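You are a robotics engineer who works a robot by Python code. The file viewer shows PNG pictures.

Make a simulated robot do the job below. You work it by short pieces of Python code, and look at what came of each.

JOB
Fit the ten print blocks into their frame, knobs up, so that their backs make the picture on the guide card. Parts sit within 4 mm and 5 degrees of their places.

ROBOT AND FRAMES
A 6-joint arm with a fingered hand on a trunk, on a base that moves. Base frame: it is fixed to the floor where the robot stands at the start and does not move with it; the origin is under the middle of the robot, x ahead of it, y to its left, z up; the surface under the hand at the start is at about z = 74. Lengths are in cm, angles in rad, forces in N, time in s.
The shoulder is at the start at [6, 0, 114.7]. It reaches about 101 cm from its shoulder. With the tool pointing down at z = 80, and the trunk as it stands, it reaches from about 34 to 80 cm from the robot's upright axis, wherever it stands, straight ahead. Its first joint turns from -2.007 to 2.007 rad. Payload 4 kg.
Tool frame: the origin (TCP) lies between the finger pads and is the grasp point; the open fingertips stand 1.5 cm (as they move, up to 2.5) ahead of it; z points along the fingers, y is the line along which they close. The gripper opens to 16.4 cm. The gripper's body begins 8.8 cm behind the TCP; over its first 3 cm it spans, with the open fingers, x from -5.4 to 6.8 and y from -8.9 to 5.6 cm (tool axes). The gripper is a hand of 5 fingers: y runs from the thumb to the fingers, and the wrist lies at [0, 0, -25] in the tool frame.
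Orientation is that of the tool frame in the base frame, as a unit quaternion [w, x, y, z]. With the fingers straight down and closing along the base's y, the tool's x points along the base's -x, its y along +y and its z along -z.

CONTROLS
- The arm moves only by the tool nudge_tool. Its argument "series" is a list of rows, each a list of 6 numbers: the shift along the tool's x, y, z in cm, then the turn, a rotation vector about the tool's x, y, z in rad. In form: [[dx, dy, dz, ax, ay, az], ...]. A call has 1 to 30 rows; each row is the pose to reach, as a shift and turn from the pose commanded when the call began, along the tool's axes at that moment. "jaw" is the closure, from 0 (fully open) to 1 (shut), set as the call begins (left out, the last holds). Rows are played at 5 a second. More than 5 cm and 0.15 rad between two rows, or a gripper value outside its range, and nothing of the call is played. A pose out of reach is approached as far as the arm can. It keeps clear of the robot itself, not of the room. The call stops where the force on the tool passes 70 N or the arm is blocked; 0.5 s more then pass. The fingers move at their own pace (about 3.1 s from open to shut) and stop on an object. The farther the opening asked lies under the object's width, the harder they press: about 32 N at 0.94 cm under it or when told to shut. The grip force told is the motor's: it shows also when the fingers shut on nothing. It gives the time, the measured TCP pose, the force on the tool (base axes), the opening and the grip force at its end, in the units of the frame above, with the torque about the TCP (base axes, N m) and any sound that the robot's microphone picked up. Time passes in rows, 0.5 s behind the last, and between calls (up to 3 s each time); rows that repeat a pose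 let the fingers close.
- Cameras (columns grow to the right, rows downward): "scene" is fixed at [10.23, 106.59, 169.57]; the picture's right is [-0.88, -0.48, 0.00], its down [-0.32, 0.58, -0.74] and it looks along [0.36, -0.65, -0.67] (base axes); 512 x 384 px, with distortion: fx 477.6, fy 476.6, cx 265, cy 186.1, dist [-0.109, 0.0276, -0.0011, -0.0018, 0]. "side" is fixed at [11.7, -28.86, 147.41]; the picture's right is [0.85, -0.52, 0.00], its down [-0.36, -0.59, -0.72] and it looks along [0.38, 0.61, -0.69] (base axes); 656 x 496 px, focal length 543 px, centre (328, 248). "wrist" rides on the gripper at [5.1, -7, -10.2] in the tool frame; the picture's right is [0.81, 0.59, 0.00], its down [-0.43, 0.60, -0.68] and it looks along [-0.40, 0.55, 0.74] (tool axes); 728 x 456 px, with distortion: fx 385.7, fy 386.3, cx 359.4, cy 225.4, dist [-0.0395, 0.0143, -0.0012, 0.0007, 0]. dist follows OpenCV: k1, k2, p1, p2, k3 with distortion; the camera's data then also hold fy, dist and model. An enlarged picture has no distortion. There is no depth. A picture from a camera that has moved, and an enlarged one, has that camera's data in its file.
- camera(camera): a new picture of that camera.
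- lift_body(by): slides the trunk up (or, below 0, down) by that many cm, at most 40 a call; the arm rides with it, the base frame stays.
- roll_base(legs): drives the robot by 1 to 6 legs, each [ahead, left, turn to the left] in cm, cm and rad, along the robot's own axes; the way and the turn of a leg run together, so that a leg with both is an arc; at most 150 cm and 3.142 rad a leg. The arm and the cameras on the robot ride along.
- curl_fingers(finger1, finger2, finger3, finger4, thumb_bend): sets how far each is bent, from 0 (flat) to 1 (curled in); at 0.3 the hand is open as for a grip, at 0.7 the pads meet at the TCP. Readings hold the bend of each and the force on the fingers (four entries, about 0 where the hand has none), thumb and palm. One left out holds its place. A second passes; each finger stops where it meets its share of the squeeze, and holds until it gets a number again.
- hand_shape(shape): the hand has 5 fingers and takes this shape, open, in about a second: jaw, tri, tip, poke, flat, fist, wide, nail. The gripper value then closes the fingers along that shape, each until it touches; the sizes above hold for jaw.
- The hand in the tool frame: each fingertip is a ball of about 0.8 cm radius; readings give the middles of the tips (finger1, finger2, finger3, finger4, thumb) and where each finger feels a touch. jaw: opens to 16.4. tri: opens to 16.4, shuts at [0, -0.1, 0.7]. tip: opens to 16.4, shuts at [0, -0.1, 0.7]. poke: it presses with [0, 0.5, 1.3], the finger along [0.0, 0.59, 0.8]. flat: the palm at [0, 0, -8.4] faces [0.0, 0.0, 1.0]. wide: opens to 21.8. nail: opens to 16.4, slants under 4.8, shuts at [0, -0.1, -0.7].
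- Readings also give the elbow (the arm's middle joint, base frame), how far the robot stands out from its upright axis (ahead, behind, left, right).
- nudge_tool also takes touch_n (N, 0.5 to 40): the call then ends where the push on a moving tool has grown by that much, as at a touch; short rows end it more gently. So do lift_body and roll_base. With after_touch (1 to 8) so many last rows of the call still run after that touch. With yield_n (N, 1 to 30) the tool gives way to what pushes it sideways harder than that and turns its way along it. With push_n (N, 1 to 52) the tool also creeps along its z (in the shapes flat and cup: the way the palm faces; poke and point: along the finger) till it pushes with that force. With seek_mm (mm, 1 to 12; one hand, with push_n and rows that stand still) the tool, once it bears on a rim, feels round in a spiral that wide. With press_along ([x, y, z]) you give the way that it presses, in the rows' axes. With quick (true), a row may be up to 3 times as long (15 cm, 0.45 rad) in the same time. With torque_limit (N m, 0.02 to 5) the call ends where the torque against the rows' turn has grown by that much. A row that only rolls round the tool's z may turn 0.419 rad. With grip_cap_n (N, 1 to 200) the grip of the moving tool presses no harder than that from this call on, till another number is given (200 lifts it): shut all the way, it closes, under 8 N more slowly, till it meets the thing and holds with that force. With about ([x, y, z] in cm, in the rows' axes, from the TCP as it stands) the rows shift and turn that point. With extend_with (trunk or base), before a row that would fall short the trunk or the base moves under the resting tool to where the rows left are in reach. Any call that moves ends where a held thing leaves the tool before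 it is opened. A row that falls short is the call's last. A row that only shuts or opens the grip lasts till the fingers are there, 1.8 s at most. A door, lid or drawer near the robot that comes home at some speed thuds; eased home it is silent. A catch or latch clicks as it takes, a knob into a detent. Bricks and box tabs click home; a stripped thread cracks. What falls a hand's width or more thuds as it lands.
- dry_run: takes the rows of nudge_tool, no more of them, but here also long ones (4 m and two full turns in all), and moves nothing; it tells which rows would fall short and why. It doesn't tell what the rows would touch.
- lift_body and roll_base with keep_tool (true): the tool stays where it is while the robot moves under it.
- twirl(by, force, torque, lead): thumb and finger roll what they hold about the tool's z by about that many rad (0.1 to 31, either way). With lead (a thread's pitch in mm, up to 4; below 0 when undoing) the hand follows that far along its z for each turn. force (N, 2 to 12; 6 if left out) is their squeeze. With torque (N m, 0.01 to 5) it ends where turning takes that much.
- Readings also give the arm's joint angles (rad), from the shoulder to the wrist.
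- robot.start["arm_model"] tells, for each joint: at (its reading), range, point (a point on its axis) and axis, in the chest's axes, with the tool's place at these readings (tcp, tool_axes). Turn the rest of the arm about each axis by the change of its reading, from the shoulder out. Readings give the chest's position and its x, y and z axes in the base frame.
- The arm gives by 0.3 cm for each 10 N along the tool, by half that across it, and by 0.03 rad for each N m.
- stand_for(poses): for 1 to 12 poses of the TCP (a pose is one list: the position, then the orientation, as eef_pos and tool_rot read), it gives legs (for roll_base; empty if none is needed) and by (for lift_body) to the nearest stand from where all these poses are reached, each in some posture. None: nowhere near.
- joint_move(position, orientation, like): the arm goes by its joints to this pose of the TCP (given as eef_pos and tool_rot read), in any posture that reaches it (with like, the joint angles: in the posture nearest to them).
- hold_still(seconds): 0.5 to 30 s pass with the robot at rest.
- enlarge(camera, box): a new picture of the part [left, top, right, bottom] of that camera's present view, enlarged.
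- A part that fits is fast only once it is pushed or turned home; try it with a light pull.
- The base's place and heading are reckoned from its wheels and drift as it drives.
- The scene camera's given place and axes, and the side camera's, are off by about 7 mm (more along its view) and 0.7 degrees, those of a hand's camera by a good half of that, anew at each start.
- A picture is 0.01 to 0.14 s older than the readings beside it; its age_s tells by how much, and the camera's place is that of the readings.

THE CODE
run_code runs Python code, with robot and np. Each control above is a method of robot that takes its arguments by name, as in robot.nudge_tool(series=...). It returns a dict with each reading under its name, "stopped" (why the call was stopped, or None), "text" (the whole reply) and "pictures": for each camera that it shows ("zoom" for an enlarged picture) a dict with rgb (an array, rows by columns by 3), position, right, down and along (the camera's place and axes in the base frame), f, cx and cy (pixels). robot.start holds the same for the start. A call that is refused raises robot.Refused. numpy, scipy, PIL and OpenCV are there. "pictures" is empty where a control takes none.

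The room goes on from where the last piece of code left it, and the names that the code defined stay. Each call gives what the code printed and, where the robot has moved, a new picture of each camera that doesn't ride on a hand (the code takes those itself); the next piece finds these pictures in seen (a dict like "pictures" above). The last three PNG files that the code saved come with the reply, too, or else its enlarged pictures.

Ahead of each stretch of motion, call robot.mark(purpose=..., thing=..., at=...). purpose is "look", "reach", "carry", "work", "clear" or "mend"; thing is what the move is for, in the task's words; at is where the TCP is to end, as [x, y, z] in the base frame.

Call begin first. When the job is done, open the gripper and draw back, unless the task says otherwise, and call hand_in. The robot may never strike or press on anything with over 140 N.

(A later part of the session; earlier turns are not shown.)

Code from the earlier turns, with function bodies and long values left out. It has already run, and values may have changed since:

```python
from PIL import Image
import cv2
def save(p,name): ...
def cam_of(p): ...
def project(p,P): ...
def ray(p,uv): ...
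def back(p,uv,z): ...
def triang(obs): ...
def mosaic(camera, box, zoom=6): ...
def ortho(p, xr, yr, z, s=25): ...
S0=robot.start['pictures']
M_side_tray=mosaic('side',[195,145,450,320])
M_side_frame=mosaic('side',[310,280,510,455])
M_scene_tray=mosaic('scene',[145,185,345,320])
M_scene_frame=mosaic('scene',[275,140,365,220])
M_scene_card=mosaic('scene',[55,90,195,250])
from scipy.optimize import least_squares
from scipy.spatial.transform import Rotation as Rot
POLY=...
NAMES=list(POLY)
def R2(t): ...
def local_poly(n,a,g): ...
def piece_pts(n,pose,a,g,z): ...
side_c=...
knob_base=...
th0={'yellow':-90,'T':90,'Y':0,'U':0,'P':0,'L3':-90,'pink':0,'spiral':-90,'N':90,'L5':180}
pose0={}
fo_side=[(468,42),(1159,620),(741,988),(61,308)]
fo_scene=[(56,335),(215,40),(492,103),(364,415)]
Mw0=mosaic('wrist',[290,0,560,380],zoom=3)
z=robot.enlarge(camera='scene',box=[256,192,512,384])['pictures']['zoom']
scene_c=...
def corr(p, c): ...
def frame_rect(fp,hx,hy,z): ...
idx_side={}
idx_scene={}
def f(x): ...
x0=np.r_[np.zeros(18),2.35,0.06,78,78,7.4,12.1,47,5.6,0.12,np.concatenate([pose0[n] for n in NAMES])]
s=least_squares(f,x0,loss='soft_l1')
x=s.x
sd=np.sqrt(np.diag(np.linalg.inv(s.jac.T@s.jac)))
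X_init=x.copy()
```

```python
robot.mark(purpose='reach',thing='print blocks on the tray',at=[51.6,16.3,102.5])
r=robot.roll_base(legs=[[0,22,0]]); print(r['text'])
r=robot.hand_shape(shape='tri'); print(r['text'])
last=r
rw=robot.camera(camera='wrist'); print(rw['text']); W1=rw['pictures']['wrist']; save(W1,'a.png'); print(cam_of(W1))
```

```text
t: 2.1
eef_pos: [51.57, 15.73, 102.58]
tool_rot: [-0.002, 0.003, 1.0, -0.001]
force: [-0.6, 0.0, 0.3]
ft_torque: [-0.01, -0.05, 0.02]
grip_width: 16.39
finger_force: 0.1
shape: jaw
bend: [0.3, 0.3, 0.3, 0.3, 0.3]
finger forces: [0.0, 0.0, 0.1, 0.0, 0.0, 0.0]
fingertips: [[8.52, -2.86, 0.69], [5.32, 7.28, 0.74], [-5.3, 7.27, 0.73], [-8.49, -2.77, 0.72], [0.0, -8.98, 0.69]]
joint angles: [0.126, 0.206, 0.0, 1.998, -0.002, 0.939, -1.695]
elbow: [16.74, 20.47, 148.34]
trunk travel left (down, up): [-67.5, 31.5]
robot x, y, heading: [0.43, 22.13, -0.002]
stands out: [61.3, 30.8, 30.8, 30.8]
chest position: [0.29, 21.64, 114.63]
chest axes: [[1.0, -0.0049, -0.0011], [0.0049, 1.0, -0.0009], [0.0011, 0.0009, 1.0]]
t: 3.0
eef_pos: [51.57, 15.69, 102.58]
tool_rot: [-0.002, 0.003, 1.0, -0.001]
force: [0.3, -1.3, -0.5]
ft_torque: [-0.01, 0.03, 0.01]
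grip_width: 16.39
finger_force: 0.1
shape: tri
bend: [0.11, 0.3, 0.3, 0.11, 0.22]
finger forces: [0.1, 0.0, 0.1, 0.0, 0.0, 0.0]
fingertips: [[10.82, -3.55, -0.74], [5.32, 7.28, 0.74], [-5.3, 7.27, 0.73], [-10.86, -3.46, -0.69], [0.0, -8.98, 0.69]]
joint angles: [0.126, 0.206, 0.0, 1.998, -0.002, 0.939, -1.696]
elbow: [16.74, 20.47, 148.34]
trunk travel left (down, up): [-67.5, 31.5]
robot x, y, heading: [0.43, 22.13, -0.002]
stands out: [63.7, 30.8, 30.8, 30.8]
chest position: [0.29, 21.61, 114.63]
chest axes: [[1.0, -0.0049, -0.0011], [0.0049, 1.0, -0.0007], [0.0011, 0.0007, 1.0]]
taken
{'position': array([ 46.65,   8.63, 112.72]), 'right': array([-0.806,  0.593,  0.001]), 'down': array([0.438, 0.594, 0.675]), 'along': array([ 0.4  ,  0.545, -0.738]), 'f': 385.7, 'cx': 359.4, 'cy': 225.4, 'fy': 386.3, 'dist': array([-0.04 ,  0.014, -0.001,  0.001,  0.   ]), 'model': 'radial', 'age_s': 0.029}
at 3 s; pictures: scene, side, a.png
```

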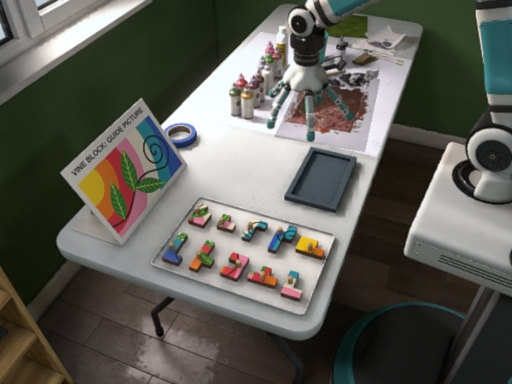

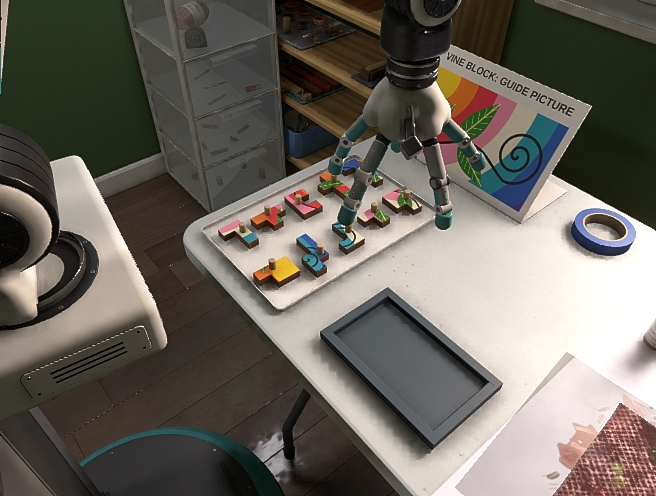

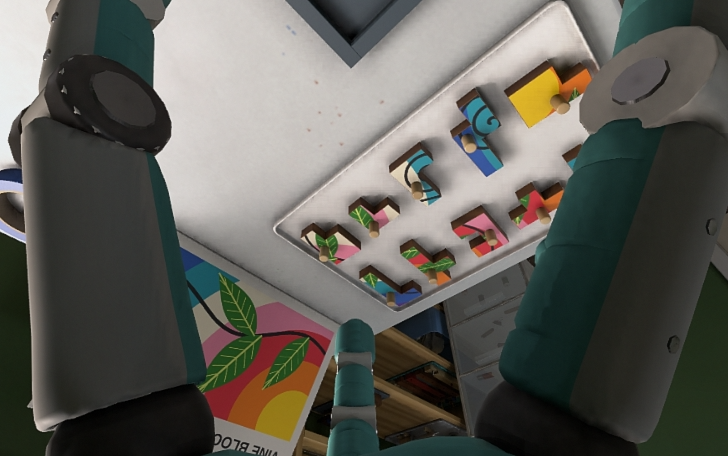

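```python
from scipy.ndimage import map_coordinates, gaussian_filter1d
from matplotlib.path import Path as _P
```

```text
Traceback (most recent call last):
  File "code9", line 3, in <module>
    from matplotlib.path import Path as _P
ModuleNotFoundError: No module named 'matplotlib'
at 3 s; pictures: none, as the robot has not moved
```

```python
Mw1=mosaic('wrist',[260,0,610,320],zoom=4); save(Mw1,'a.png'); print(cam_of(Mw1),Mw1['rgb'].shape)
print(repr(last['eef_pos']),repr(last['tool_rot']),repr(Mw1['position']),[list(Mw1[k]) for k in ('right','down','along')])
print(rw.keys())
```

```text
{'position': array([ 46.65,   8.63, 112.72]), 'right': array([-0.806,  0.593,  0.001]), 'down': array([0.438, 0.594, 0.675]), 'along': array([ 0.4  ,  0.545, -0.738]), 'f': 1513.6916666666668, 'cx': 400.41664117568837, 'cy': 899.4990033185346, 'age_s': 0.029} (1276, 1407, 3)
[51.57, 15.69, 102.58] [-0.002, 0.003, 1.0, -0.001] array([ 46.65,   8.63, 112.72]) [[np.float64(-0.8056), np.float64(0.5925), np.float64(0.0011)], [np.float64(0.4376), np.float64(0.5936), np.float64(0.6754)], [np.float64(0.3995), np.float64(0.5446), np.float64(-0.7375)]]
dict_keys(['stopped', 'text', 'taken', 'pictures'])
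at 3 s; pictures: a.png
```

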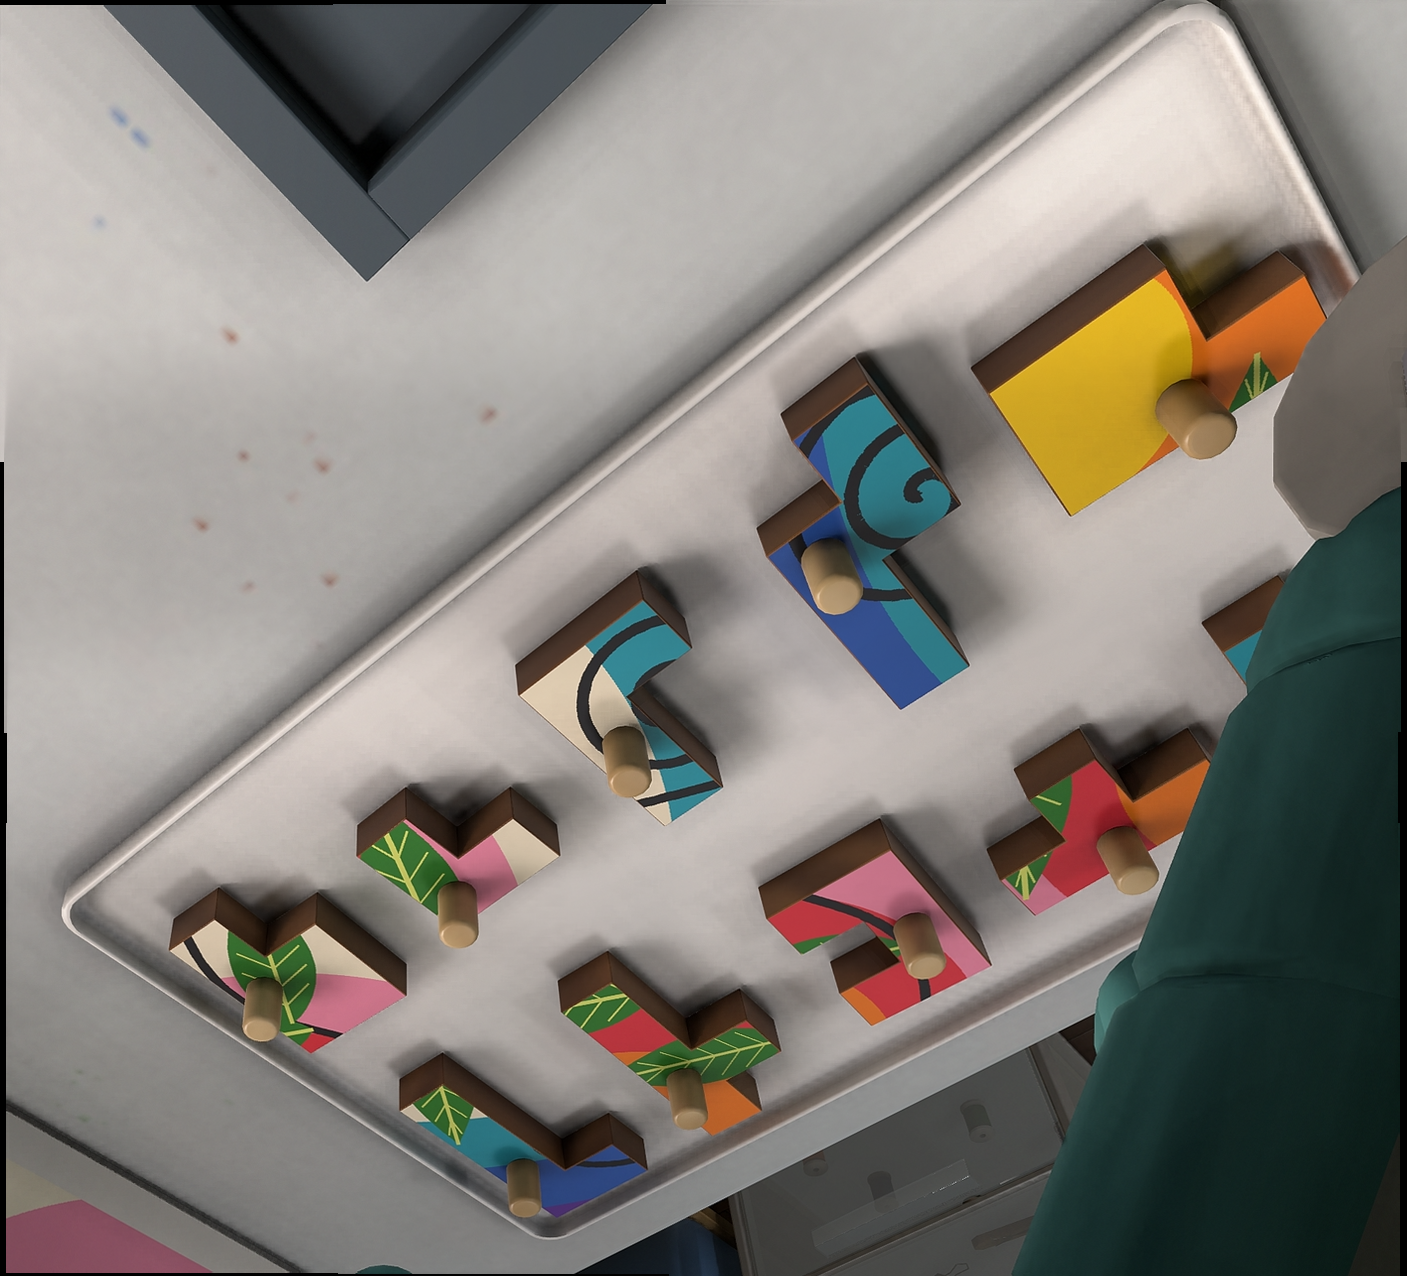

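```python
from scipy.ndimage import map_coordinates, gaussian_filter1d
G={}; PRI={}
def setp(k,v,sig=None,mean=None):
    G[k]=np.atleast_1d(np.array(v,float))
    if sig is not None: PRI[k]=(np.atleast_1d(np.array(v if mean is None else mean,float)).copy(),np.atleast_1d(np.array(sig,float)))
setp('side',X_init[0:6],[.5,.5,.8]+[.008]*3,np.zeros(6)); setp('scene',X_init[6:12],[.5,.5,.8]+[.008]*3,np.zeros(6)); setp('wrist',X_init[12:18],[.3,.3,.4]+[.005]*3,np.zeros(6))
setp('a',X_init[18],0.3); setp('g',0.06,0.1); setp('h',1.2,0.3); setp('rk',0.62,0.2); setp('hk',2.1,0.5); setp('zt',X_init[20],3)
setp('frame',X_init[24:27],[3,3,.2]); setp('fdim',[X_init[22],X_init[23],X_init[21]],[1,1,3])
for i,n in enumerate(NAMES): setp('tray:'+n,X_init[27+3*i:30+3*i],[3,3,.3])
VIEWS={}
def add_view(vid,p,cam,group=None,sig=(0.05,0.002)):
    VIEWS[vid]=dict(p=p,cam=cam,obs=[],masks=[],group=None)
    if cam=='wrist':
        k='v:'+(group or vid); VIEWS[vid]['group']=k
        if k not in G: setp(k,np.zeros(6),[sig[0]]*3+[sig[1]]*3)
def vcam(vid,G=G):
    v=VIEWS[vid]; c=G[v['cam']]
    if v['group']: c=c+G[v['group']]
    return corr(v['p'],c)
def obj_T(key,G=G):
    kind=key.split(':')[0]; q=G[key]
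    if kind in('tray','put'):
        R=np.eye(3); R[:2,:2]=R2(q[2]); return R,np.array([q[0],q[1],G['zt' if kind=='tray' else 'zp'][0]])
    if kind=='held':
        Rz=np.eye(3); Rz[:2,:2]=R2(q[2])
        return Rot.from_rotvec([q[4],q[5],0]).as_matrix()@Rz,np.array([q[0],q[1],q[3]])
def obj_edges(key,cpos,G=G):
    # all edges as an array (n,2,3), in a fixed order
    if key.startswith('frame'):
        F=frame_rect(G[key],G['fdim'][0],G['fdim'][1],G['fdim'][2])
        return np.stack([F,np.roll(F,-1,0)],1)
    n=key.split(':')[1]; R,t=obj_T(key,G)
    L=local_poly(n,G['a'][0],G['g'][0]); m=len(L)
    T=np.c_[L,np.zeros(m)]; B=np.c_[L,np.full(m,-G['h'][0])]
    c=R.T@(cpos-t); d=np.hypot(c[0],c[1]); al=np.arctan2(c[1],c[0]); rk=G['rk'][0]; hk=G['hk'][0]
    be=np.arccos(min(0.999,rk/d))
    K=[[[rk*np.cos(al+s*be),rk*np.sin(al+s*be),z] for z in (0.05,hk-0.25)] for s in(1,-1)]
    E=np.concatenate([np.stack([T,np.roll(T,-1,0)],1),np.stack([B,np.roll(B,-1,0)],1),np.stack([T,B],1),np.array(K)])
    return E@R.T+t
def inside(P,poly):
    x,y=P[...,0],P[...,1]; r=np.zeros(x.shape,bool)
    for (x1,y1),(x2,y2) in zip(poly,np.roll(poly,-1,0)):
        if y1!=y2: r^=((y1>y)!=(y2>y))&(x<(x2-x1)*(y-y1)/(y2-y1)+x1)
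    return r
def occluded(P,cpos,keys,own,knob_edge=False):
    d=cpos-P; d/=np.linalg.norm(d,axis=1,keepdims=True)
    Q=P[:,None]+d[:,None]*np.arange(0.06,6,0.06)[None,:,None]
    occ=np.zeros(len(P),bool)
    for k in keys:
        if k.startswith('frame'):
            if k==own: continue
            q=(Q[...,:2]-G[k][:2])@R2(G[k][2]); hx,hy,zf=G['fdim']
            occ|=((Q[...,2]<zf+0.02)&(abs(q[...,0])<hx)&(abs(q[...,1])<hy)&~((abs(q[...,0])<hx-1.55)&(abs(q[...,1])<hy-1.55))).any(1); continue
        R,t=obj_T(k)
        if np.linalg.norm(P[0]-t)>22: continue
        q=(Q-t)@R
        e=0.012 if k==own else -0.03
        L=local_poly(k.split(':')[1],G['a'][0],G['g'][0]+e)
        occ|=(inside(q,L)&(q[...,2]<-e)&(q[...,2]>-G['h'][0]+e)).any(1)
        if not(knob_edge and k==own):
            occ|=((np.hypot(q[...,0],q[...,1])<G['rk'][0]+0.08)&(q[...,2]>0)&(q[...,2]<G['hk'][0]+0.08)).any(1)
    return occ
def measure(vid,keys,w=6,occ_keys=None,minlen=14,thr=3.0,tops_only=False):
    v=VIEWS[vid]; p=vcam(vid); cpos=p['position']
    if 'img' not in v: v['img']=cv2.GaussianBlur(np.sqrt(np.asarray(v['p']['rgb']).astype(np.float32))*16,(0,0),0.9)
    img=v['img']; H,W=img.shape[:2]
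    v['obs']=[o for o in v['obs'] if o['key'] not in keys]
    for key in keys:
        E=obj_edges(key,cpos); m=(len(E)-2)//3
        for ei,(A,B) in enumerate(E):
            isf=key.startswith('frame'); knob=(not isf) and ei>=3*m
            if tops_only and not isf and m<=ei<3*m: continue
            if min((A-cpos)@p['along'],(B-cpos)@p['along'])<2: continue
            ua,ub=project(p,A),project(p,B); Lp=np.linalg.norm(ub-ua)
            if Lp<minlen: continue
            if not isf and 2*m<=ei<3*m:
                j=ei-2*m; f1=np.cross(E[j][1]-E[j][0],B-A)@(cpos-A); f0=np.cross(E[j-1][1]-E[j-1][0],B-A)@(cpos-A)
                if f1*f0>0: continue
            N=int(np.clip(Lp/3,8,120)); t=np.linspace(0.07,0.93,N); P=A+t[:,None]*(B-A)
            uv=project(p,P); tg=(ub-ua)/Lp; nr=np.array([-tg[1],tg[0]])
            ok=(uv[:,0]>w+12)&(uv[:,0]<W-w-12)&(uv[:,1]>w+12)&(uv[:,1]<H-w-12)
            for mk in v['masks']: ok&=~inside(uv,np.array(mk,float))
            if ok.sum()<5: continue
            ok&=~occluded(P,cpos,occ_keys or keys,key,knob)
            if ok.sum()<5: continue
            uv=uv[ok]; P=P[ok]; t=t[ok]
            s=np.arange(-w-1,w+1.01,0.5); S=uv[:,None]+s[None,:,None]*nr
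            prof=np.stack([map_coordinates(img[...,c],[S[...,1],S[...,0]],order=1) for c in range(3)],-1)
            gm=np.linalg.norm(np.gradient(prof,0.5,axis=1),axis=2)
            gs=np.sqrt(gm); u=(uv-uv[0])@tg; u=u/max(u[-1],1e-6)
            offs=np.arange(-w,w+.01,0.5); best=None
            dmax=max(1.0,min(w,0.06*np.linalg.norm(uv[-1]-uv[0])))
            for dl in np.arange(-dmax,dmax+.01,0.5):
                ii=np.clip(np.round((offs[:,None]+dl*(u[None]-.5)-s[0])/0.5).astype(int),0,len(s)-1)
                sc=gs[np.arange(len(u))[None],ii].mean(1)*(1-0.15*(offs/w)**2); j=sc.argmax()
                if best is None or sc[j]>best[0]: best=(sc[j],ii[j])
            ds=[];gg=[]
            for i,c in enumerate(best[1]):
                lo,hi=max(1,c-3),min(len(s)-2,c+3); j=lo+gm[i,lo:hi+1].argmax(); y0,y1,y2=gm[i,j-1:j+2]
                good=y1>=y0 and y1>=y2 and y1>thr
                ds.append(s[j]+(0.25*(y0-y2)/(y0-2*y1+y2-1e-9) if good else 0)); gg.append(good)
            ds=np.array(ds); gg=np.array(gg)
            if gg.sum()<max(5,0.45*len(gg)): continue
            inl=gg.copy()
            for it in range(4):
                cf=np.polyfit(u[inl],ds[inl],1); rs=ds-np.polyval(cf,u); inl=gg&(abs(rs)<(1.2 if it<1 else 0.7))
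                if inl.sum()<5: break
            if inl.sum()<max(5,0.45*len(gg)): continue
            ids=np.where(inl)[0]; sg=0.5*max(1,np.sqrt(15/inl.sum()))
            for i in (ids[int(0.15*len(ids))],ids[int(0.85*len(ids))]):
                v['obs'].append(dict(key=key,e=ei,uv=uv[i]+np.polyval(cf,u[i])*nr,sig=sg*(1.6 if (not isf and m<=ei<3*m) else 1)))
    pack(vid)
def pack(vid):
    v=VIEWS[vid]; v['pk']={}
    for k in set(o['key'] for o in v['obs']):
        O=[o for o in v['obs'] if o['key']==k]
        v['pk'][k]=(np.array([o['e'] for o in O]),np.array([o['uv'] for o in O]),np.array([o['sig'] for o in O]))
def res_block(vid,k,G,p=None):
    p=p or vcam(vid,G); e,uv,sg=VIEWS[vid]['pk'][k]
    E=obj_edges(k,p['position'],G)[e]; a_,b_=project(p,E[:,0]),project(p,E[:,1])
    tg=b_-a_; tg/=np.linalg.norm(tg,axis=1,keepdims=True); d=uv-a_
    return (tg[:,0]*d[:,1]-tg[:,1]*d[:,0])/sg
def deps(vid,k):
    v=VIEWS[vid]; D=[v['cam'],k]+([v['group']] if v['group'] else [])
    if k.startswith('frame'): return D+['fdim']
    return D+['a','g','h','rk']+({'tray':['zt'],'put':['zp'],'held':[]}[k.split(':')[0]])
def solve(free=None,vids=None,iters=6,verbose=True):
    vids=vids or list(VIEWS); blocks=[(v,k) for v in vids for k in VIEWS[v].get('pk',{})]
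    free=[k for k in (free or list(G))]
    off={};N=0
    for k in free: off[k]=N; N+=len(G[k])
    for it in range(iters):
        Hh=np.zeros((N,N)); b=np.zeros(N); allr=[]
        for k in free:
            if k in PRI:
                sl=slice(off[k],off[k]+len(G[k])); w_=1/PRI[k][1]**2*np.ones(len(G[k])); Hh[sl,sl]+=np.diag(w_); b[sl]-=w_*(G[k]-PRI[k][0])
        for v,k in blocks:
            D=[d for d in deps(v,k) if d in off]
            if not D: continue
            p0=vcam(v); r0=res_block(v,k,G,p0); allr.append(r0); J=[];ix=[]; Jc=None
            for d in D:
                iscam=d==VIEWS[v]['cam'] or d==VIEWS[v]['group']
                if iscam and Jc is not None: cols=Jc
                else:
                    cols=[]
                    for j in range(len(G[d])):
                        G[d][j]+=1e-5; cols.append((res_block(v,k,G,None if iscam else p0)-r0)/1e-5); G[d][j]-=1e-5
                    if iscam: Jc=cols
                J+=cols; ix+=list(range(off[d],off[d]+len(G[d])))
            J=np.array(J).T; c=max(2.0,np.median(abs(r0))*2) if it<iters-2 else 2.0; w_=1/(1+(r0/c)**2)
            Hh[np.ix_(ix,ix)]+=J.T@(J*w_[:,None]); b[ix]-=J.T@(w_*r0)
        dx=np.linalg.solve(Hh+1e-9*np.eye(N),b)
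        for k in free: G[k]+=dx[off[k]:off[k]+len(G[k])]
    sd=np.sqrt(np.diag(np.linalg.inv(Hh+1e-9*np.eye(N)))); allr=np.concatenate(allr)
    if verbose: print('n',len(allr),'med',round(float(np.median(abs(allr))),2),'>3:',int((abs(allr)>3).sum()))
    return {k:sd[off[k]:off[k]+len(G[k])] for k in free}
def draw(vid,keys,name=None,scale=1):
    v=VIEWS[vid]; p=vcam(vid); im=np.asarray(v['p']['rgb']).astype(np.uint8).copy()
    for k in keys:
        E=obj_edges(k,p['position']); m=(len(E)-2)//3
        for ei,(A,B) in enumerate(E):
            if not k.startswith('frame') and m<=ei<3*m: continue
            if min((A-p['position'])@p['along'],(B-p['position'])@p['along'])<2: continue
            cv2.line(im,tuple(int(x) for x in np.round(project(p,A)*16)),tuple(int(x) for x in np.round(project(p,B)*16)),(0,255,0),1,cv2.LINE_AA,4)
        if not k.startswith('frame'):
            R,t=obj_T(k); an=np.linspace(0,2*np.pi,30); C=np.c_[G['rk'][0]*np.cos(an),G['rk'][0]*np.sin(an),np.full(30,G['hk'][0])]@R.T+t
            if ((C-p['position'])@p['along']).min()>2: cv2.polylines(im,[np.round(project(p,C)*16).astype(np.int32)],True,(0,255,255),1,cv2.LINE_AA,4)
        if k in v.get('pk',{}):
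            for uv,r_ in zip(v['pk'][k][1],res_block(vid,k,G)): cv2.circle(im,tuple(int(x) for x in np.round(uv)),3,(255,255,255) if abs(r_)<3 else (255,0,255),-1)
    if scale!=1: im=cv2.resize(im,None,fx=scale,fy=scale,interpolation=cv2.INTER_AREA)
    if name: Image.fromarray(im).save(name)
    return im
TR=['tray:'+n for n in NAMES]
add_view('sT',M_side_tray,'side'); add_view('sF',M_side_frame,'side'); add_view('cT',M_scene_tray,'scene'); add_view('cF',M_scene_frame,'scene')
add_view('w0',Mw0,'wrist',sig=(0.15,0.003)); add_view('w1',Mw1,'wrist')
VIEWS['w0']['masks']=[[(720,0),(814,0),(814,1133),(590,1133),(600,1040),(670,740),(720,530),(712,380),(755,270)]]
VIEWS['w1']['masks']=[[(1407,225),(1320,300),(1262,440),(1305,545),(1235,680),(1090,990),(1000,1276),(1407,1276)]]
for v in('sT','cT'): measure(v,TR,w=5)
for v in('sF','cF'): measure(v,['frame'],w=5)
measure('w0',TR+['frame'],w=6)
sd=solve(vids=['sT','cT','sF','cF','w0'])
draw('w1',TR+['frame'],'a.png'); draw('sT',TR,'b.png')
for k in('a','g','h','rk','zt','frame','fdim'): print(k,G[k],sd[k])
```

```text
n 656 med 0.36 >3: 7
a [2.375] [0.013]
g [0.069] [0.002]
h [1.588] [0.014]
rk [0.637] [0.004]
zt [76.535] [0.359]
frame [48.864  5.864  0.131] [0.257 0.27  0.003]
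fdim [ 7.55  12.307 76.423] [0.041 0.066 0.36 ]
at 3 s; pictures: a.png, b.png
```

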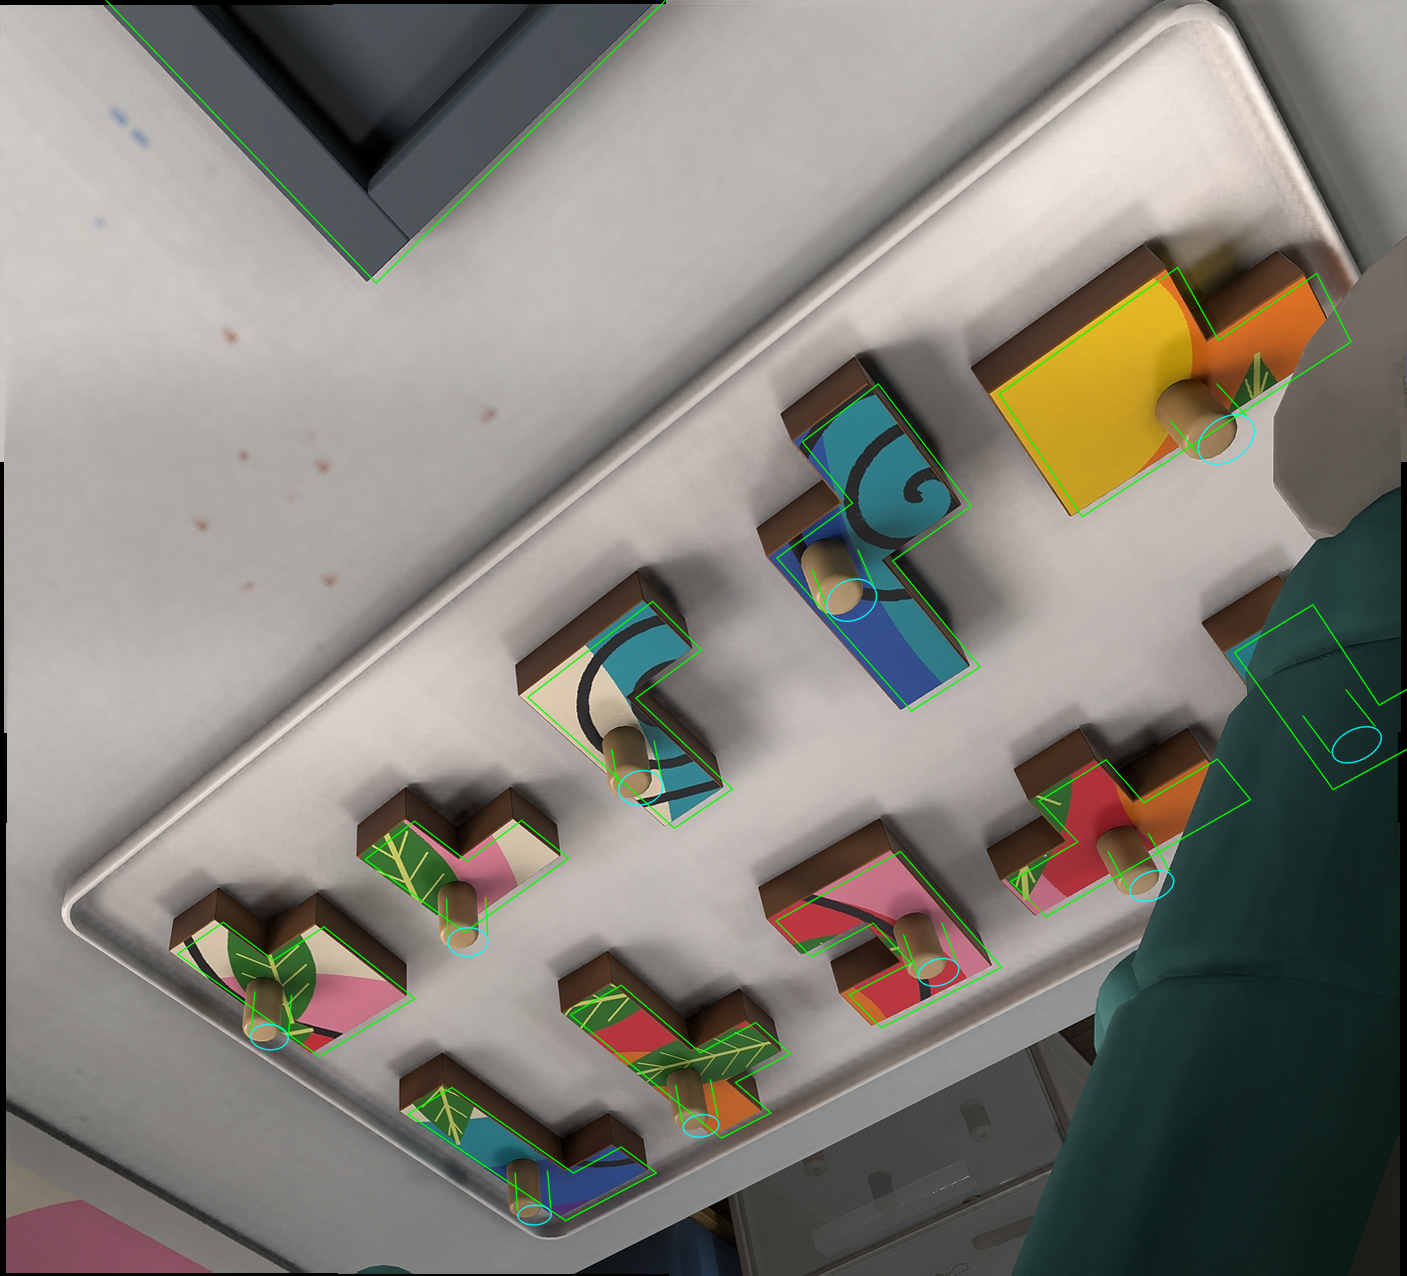

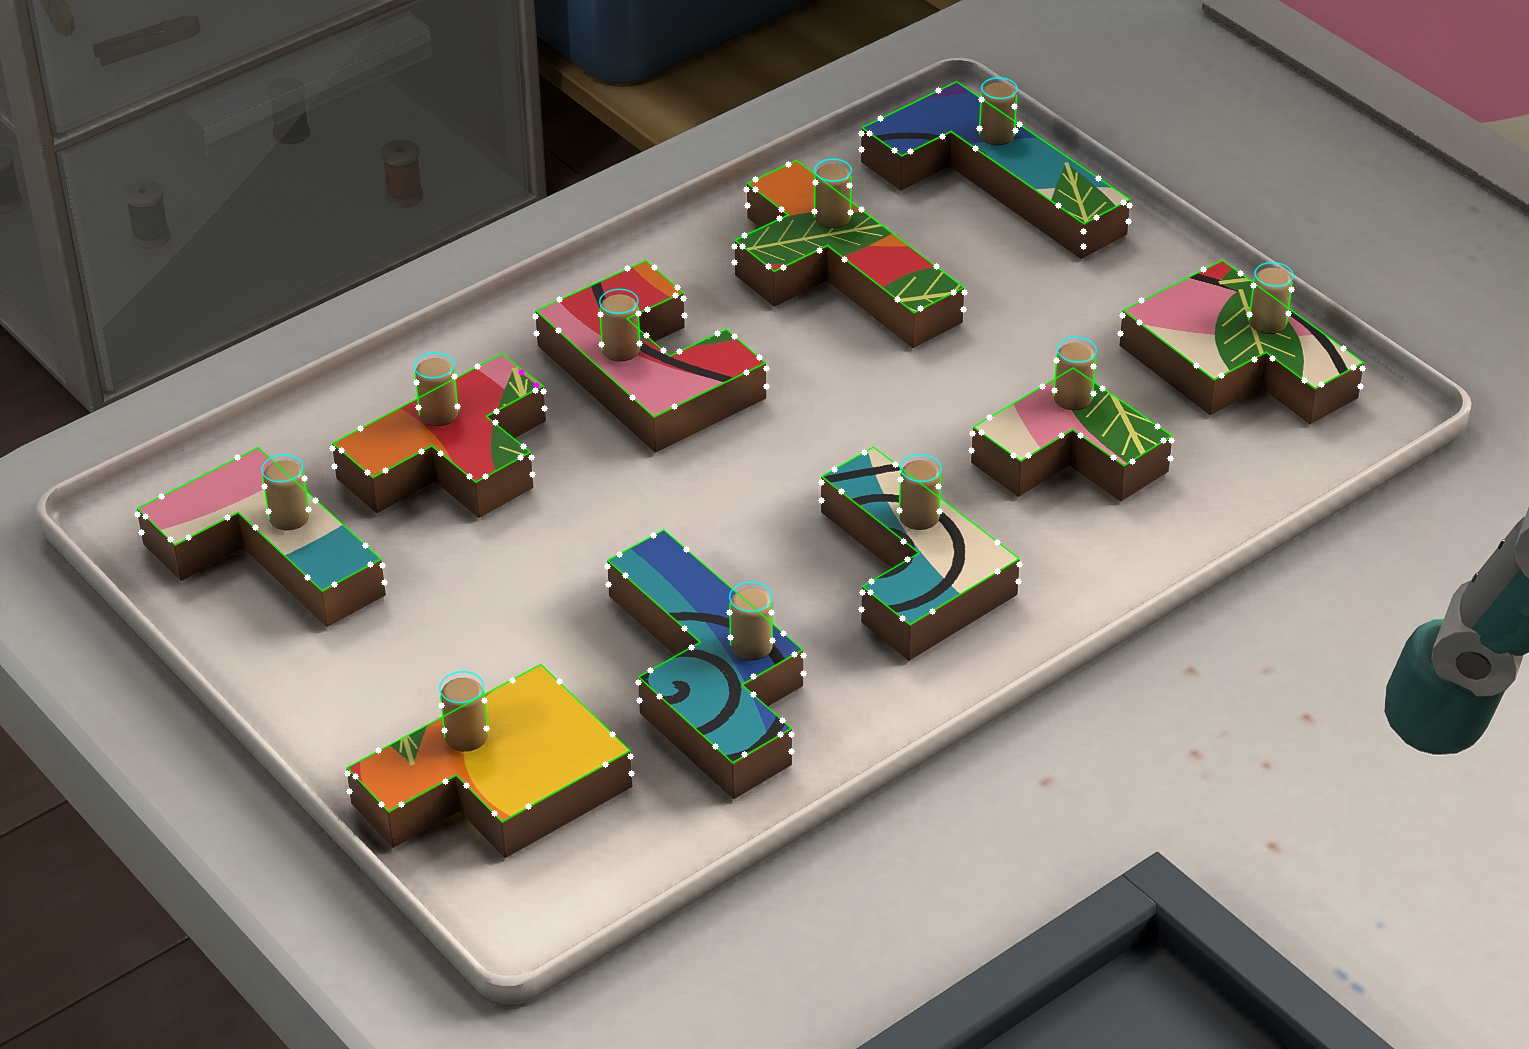

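```python
G['hk'][0]=2.0; PRI['h']=(np.array([1.6]),np.array([0.2]))
measure('w1',TR+['frame'],w=14); solve()
for it in range(2):
    for v in('sT','cT'): measure(v,TR,w=3)
    for v in('sF','cF'): measure(v,['frame'],w=3)
    for v in('w0','w1'): measure(v,TR+['frame'],w=4)
    sd=solve()
def report(keys):
    for k in keys: print(k,G[k],sd.get(k))
report(['side','scene','wrist','v:w0','v:w1','a','g','h','rk','zt','frame','fdim']+TR)
draw('w1',TR+['frame'],'a.png'); draw('sF',['frame'],'b.png')
```

```text
n 940 med 0.38 >3: 15
n 1058 med 0.35 >3: 4
n 1060 med 0.36 >3: 4
side [ 0.755 -0.04   0.834 -0.006  0.007  0.004] [0.273 0.25  0.395 0.    0.002 0.002]
scene [-0.631  0.414  0.196 -0.004 -0.011  0.004] [0.345 0.295 0.54  0.001 0.002 0.002]
wrist [ 0.325 -0.145 -0.724 -0.004  0.    -0.004] [0.236 0.239 0.292 0.002 0.002 0.002]
v:w0 [-0.055 -0.02  -0.011  0.    -0.002  0.   ] [0.09  0.081 0.075 0.002 0.002 0.002]
v:w1 [ 0.015 -0.002 -0.01  -0.001  0.001 -0.001] [0.048 0.048 0.048 0.002 0.002 0.002]
a [2.377] [0.011]
g [0.068] [0.002]
h [1.586] [0.008]
rk [0.637] [0.003]
zt [76.488] [0.33]
frame [48.945  5.806  0.129] [0.245 0.259 0.003]
fdim [ 7.554 12.312 76.371] [0.035 0.056 0.331]
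tray:yellow [39.99  33.497 -1.462] [0.239 0.261 0.003]
tray:T [46.107 47.057  1.732] [0.248 0.287 0.003]
tray:Y [62.892 49.171  0.109] [0.268 0.305 0.003]
tray:U [52.888 46.769  0.091] [0.252 0.291 0.003]
tray:P [72.383 36.362  0.092] [0.281 0.291 0.003]
tray:L3 [64.412 36.633 -1.41 ] [0.264 0.283 0.003]
tray:pink [39.71  45.078  0.145] [0.245 0.28  0.003]
tray:spiral [56.826 34.453 -1.426] [0.251 0.272 0.003]
tray:N [49.212 32.274  1.697] [0.242 0.264 0.003]
tray:L5 [70.642 50.177  3.269] [0.284 0.315 0.003]
at 3 s; pictures: a.png, b.png
```

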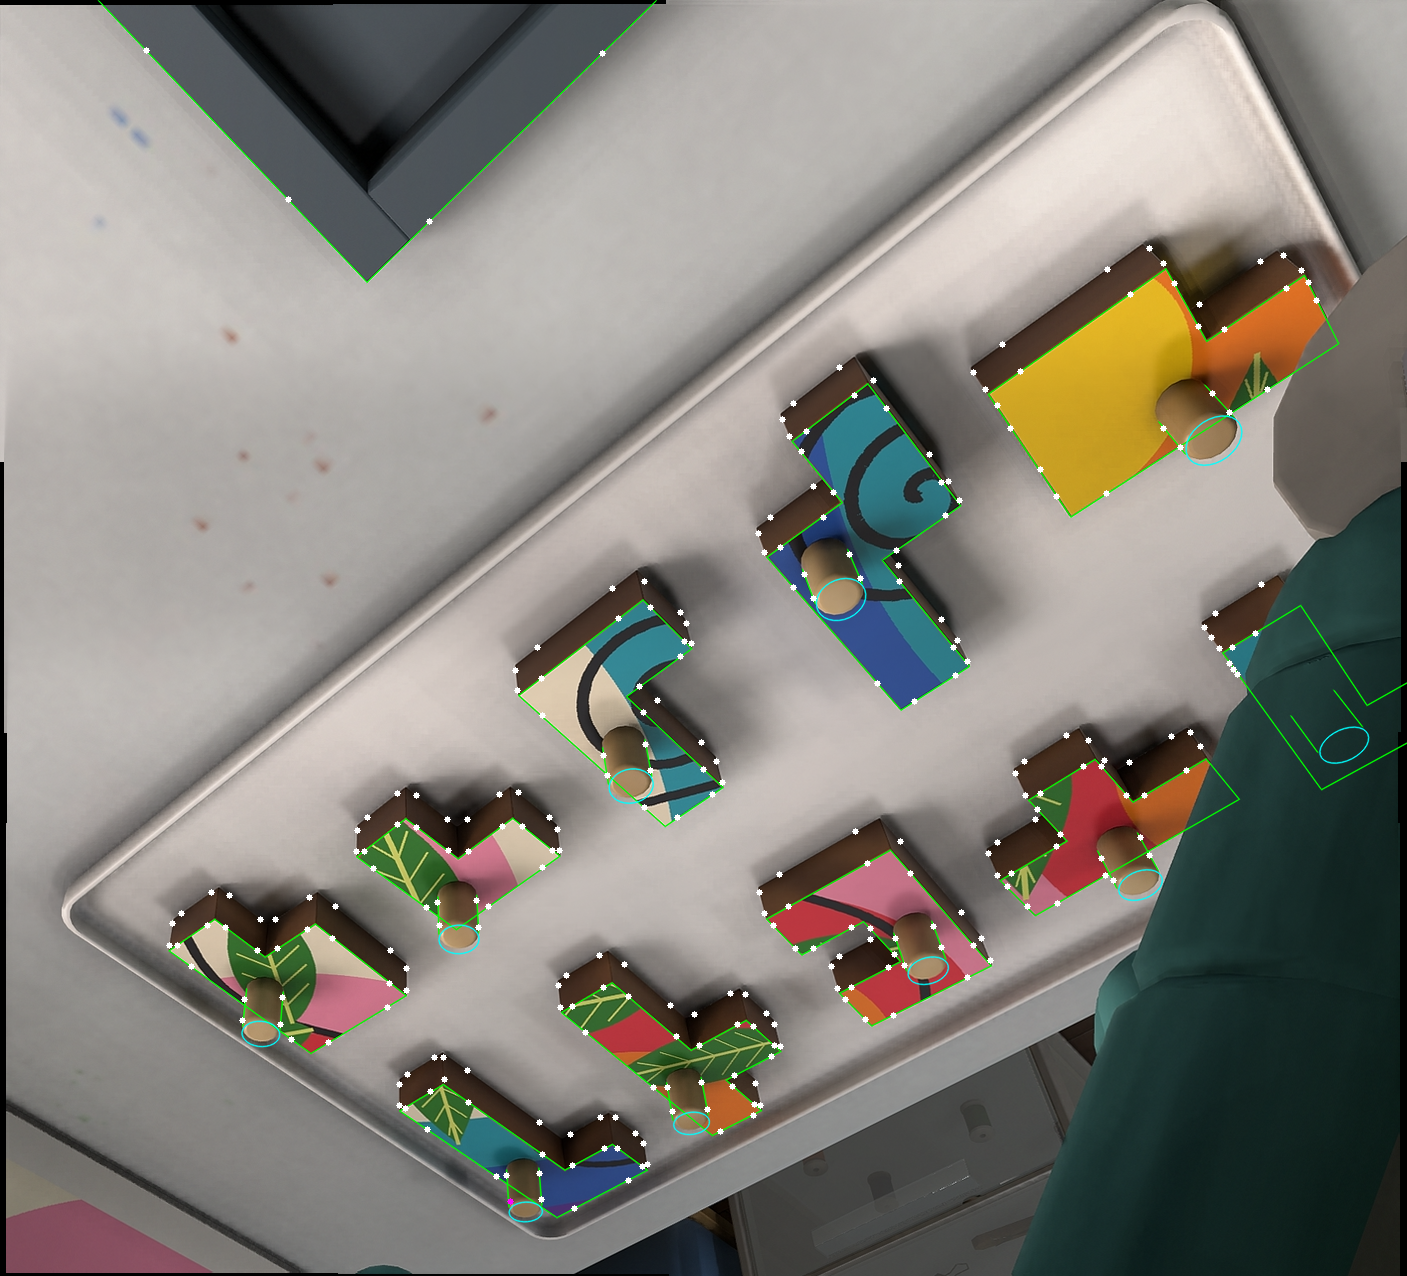

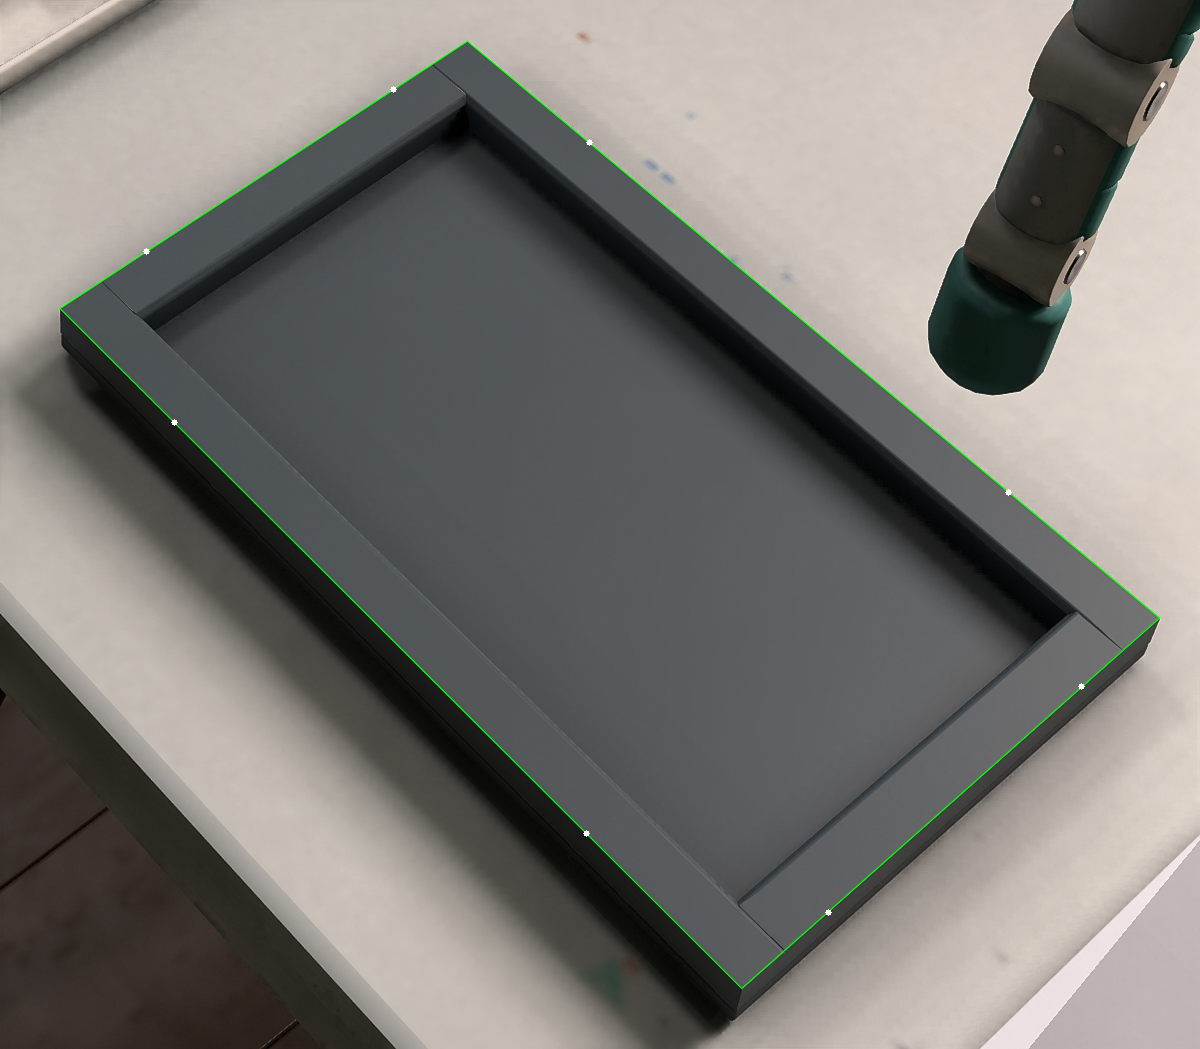

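```python
pS=vcam('sF'); zf=G['fdim'][2]
def toF(P): return (np.asarray(P)[...,:2]-G['frame'][:2])@R2(G['frame'][2])
print('seams',toF(back(pS,np.array([(434,66),(104,283),(785,950),(1120,648)],float),zf)))
print('grid half',2.5*G['a'],4.5*G['a'])
for z_ in (0.1,1.0,1.1,1.2,1.3): print(z_,toF(back(pS,np.array([(467,137),(158,329),(1046,631)],float),zf-z_)).ravel())
pc=corr(M_scene_card,G['scene'])
M_side_card2=mosaic('side',[430,35,600,235],zoom=4)
print('card bottom',back(pc,np.array([(412,932),(797,455)],float),74.6))
ps=corr(seen['side'],G['side'])
print('card top',triang([(pc,np.array([525.,58])),(ps,np.array([592.,104]))]),triang([(pc,np.array([797.,455])),(ps,np.array([522.,223]))]))
def slot(n):
    k=POLY[n][1]; a=G['a'][0]
    return G['frame'][:2]+R2(G['frame'][2])@np.array([(2.5-k[1])*a,(4.5-k[0])*a])
def wrap(t): return (t+np.pi)%(2*np.pi)-np.pi
def tool2(psi): return R2(psi)@np.diag([-1,1])
BASE=np.array([0.3,21.6])
def clear_ok(c,psi,others):
    az=np.arctan2(*(c-BASE)[::-1]); q6=-1.571-psi+az
    if abs(q6)>2.75: return False
    T=tool2(psi); pts=[]
    for an in(54,126,-90):
        for r_ in(1.45,1.9,2.4): pts.append((c+T@(r_*np.array([np.cos(np.radians(an)),np.sin(np.radians(an))])),2.15))
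    for sx in(1,-1):
        for r_ in (1,0.9): pts.append((c+T@(np.array([sx*10.85,-3.5])*r_),2.5))
    for p_,d_ in pts:
        if p_[0]>80: return False
        for o in others:
            if np.linalg.norm(p_-o)<d_: return False
    return True
def plan(order,psi0=0.0,done=()):
    grid=np.radians(np.arange(-280,70,4.)); prev={None:(0,[],psi0)}
    for i,n in enumerate(order):
        rest=[G['tray:'+m][:2] for m in order[i+1:]]; put=[slot(m) for m in list(done)+order[:i]]
        d0=wrap(G['frame'][2]-G['tray:'+n][2]); cur={}
        for d in ([d0] if abs(d0)<2.5 else [d0,d0-np.sign(d0)*2*np.pi]):
            for pl in grid:
                pk=pl-d
                if clear_ok(slot(n),pl,put+rest) and clear_ok(G['tray:'+n][:2],pk,rest+put):
                    c,path=min(((v[0]+(pk-v[2])**2+0.03*(pl+0.6)**2,v[1]) for v in prev.values()),key=lambda t:t[0])
                    cur[(d,pl)]=(c,path+[(n,pk,pl)],pl)
        if not cur: return None
        prev=cur
    return min(prev.values(),key=lambda t:t[0])
for order in (['yellow','Y','U','T','P','L3','pink','spiral','N','L5'],['yellow','T','Y','U','P','L3','pink','spiral','N','L5'],['yellow','Y','U','T','L3','P','pink','N','spiral','L5'],['yellow','Y','U','T','P','L3','pink','N','spiral','L5']):
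    b=plan(order); print(None if b is None else (round(b[0],2),[(n,round(np.degrees(a_)),round(np.degrees(b_))) for n,a_,b_ in b[1]]))
```

```text
seams [[  6.153  12.212]
 [ -6.101  12.206]
 [ -6.108 -12.323]
 [  6.115 -12.236]]
grid half [5.942] [10.695]
0.1 [  5.108   9.754  -5.907  10.168   5.151 -10.753]
1.0 [  5.689  10.256  -5.467  10.674   5.732 -10.513]
1.1 [  5.753  10.311  -5.418  10.73    5.796 -10.486]
1.2 [  5.818  10.367  -5.369  10.787   5.861 -10.459]
1.3 [  5.882  10.423  -5.321  10.843   5.925 -10.433]
card bottom [[83.843 54.846 74.6  ]
 [88.492 19.515 74.6  ]]
card top (array([100.481,  21.312,  96.736]), [np.float64(0.17550077037429493), np.float64(0.1755007703743012)]) (array([88.538, 19.572, 74.785]), [np.float64(0.15421604164764352), np.float64(0.15421604164764144)])
(np.float64(1.45), [('yellow', -35, 56), ('Y', 31, 32), ('U', 18, 20), ('T', 8, -84), ('P', -94, -92), ('L3', -104, -16), ('pink', -31, -32), ('spiral', -45, 44), ('N', 50, -40), ('L5', -36, -216)])
(np.float64(2.96), [('yellow', -35, 56), ('T', 84, -8), ('Y', 19, 20), ('U', -18, -16), ('P', -54, -52), ('L3', -92, -4), ('pink', -23, -24), ('spiral', -45, 44), ('N', 50, -40), ('L5', -36, -216)])
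None
(np.float64(1.34), [('yellow', -35, 56), ('Y', 31, 32), ('U', 22, 24), ('T', 16, -76), ('P', -86, -84), ('L3', -92, -4), ('pink', 9, 8), ('N', 26, -64), ('spiral', -49, 40), ('L5', 60, -120)])
at 3 s; pictures: 077_zoom.png, 078_zoom.png, 079_zoom.png
```

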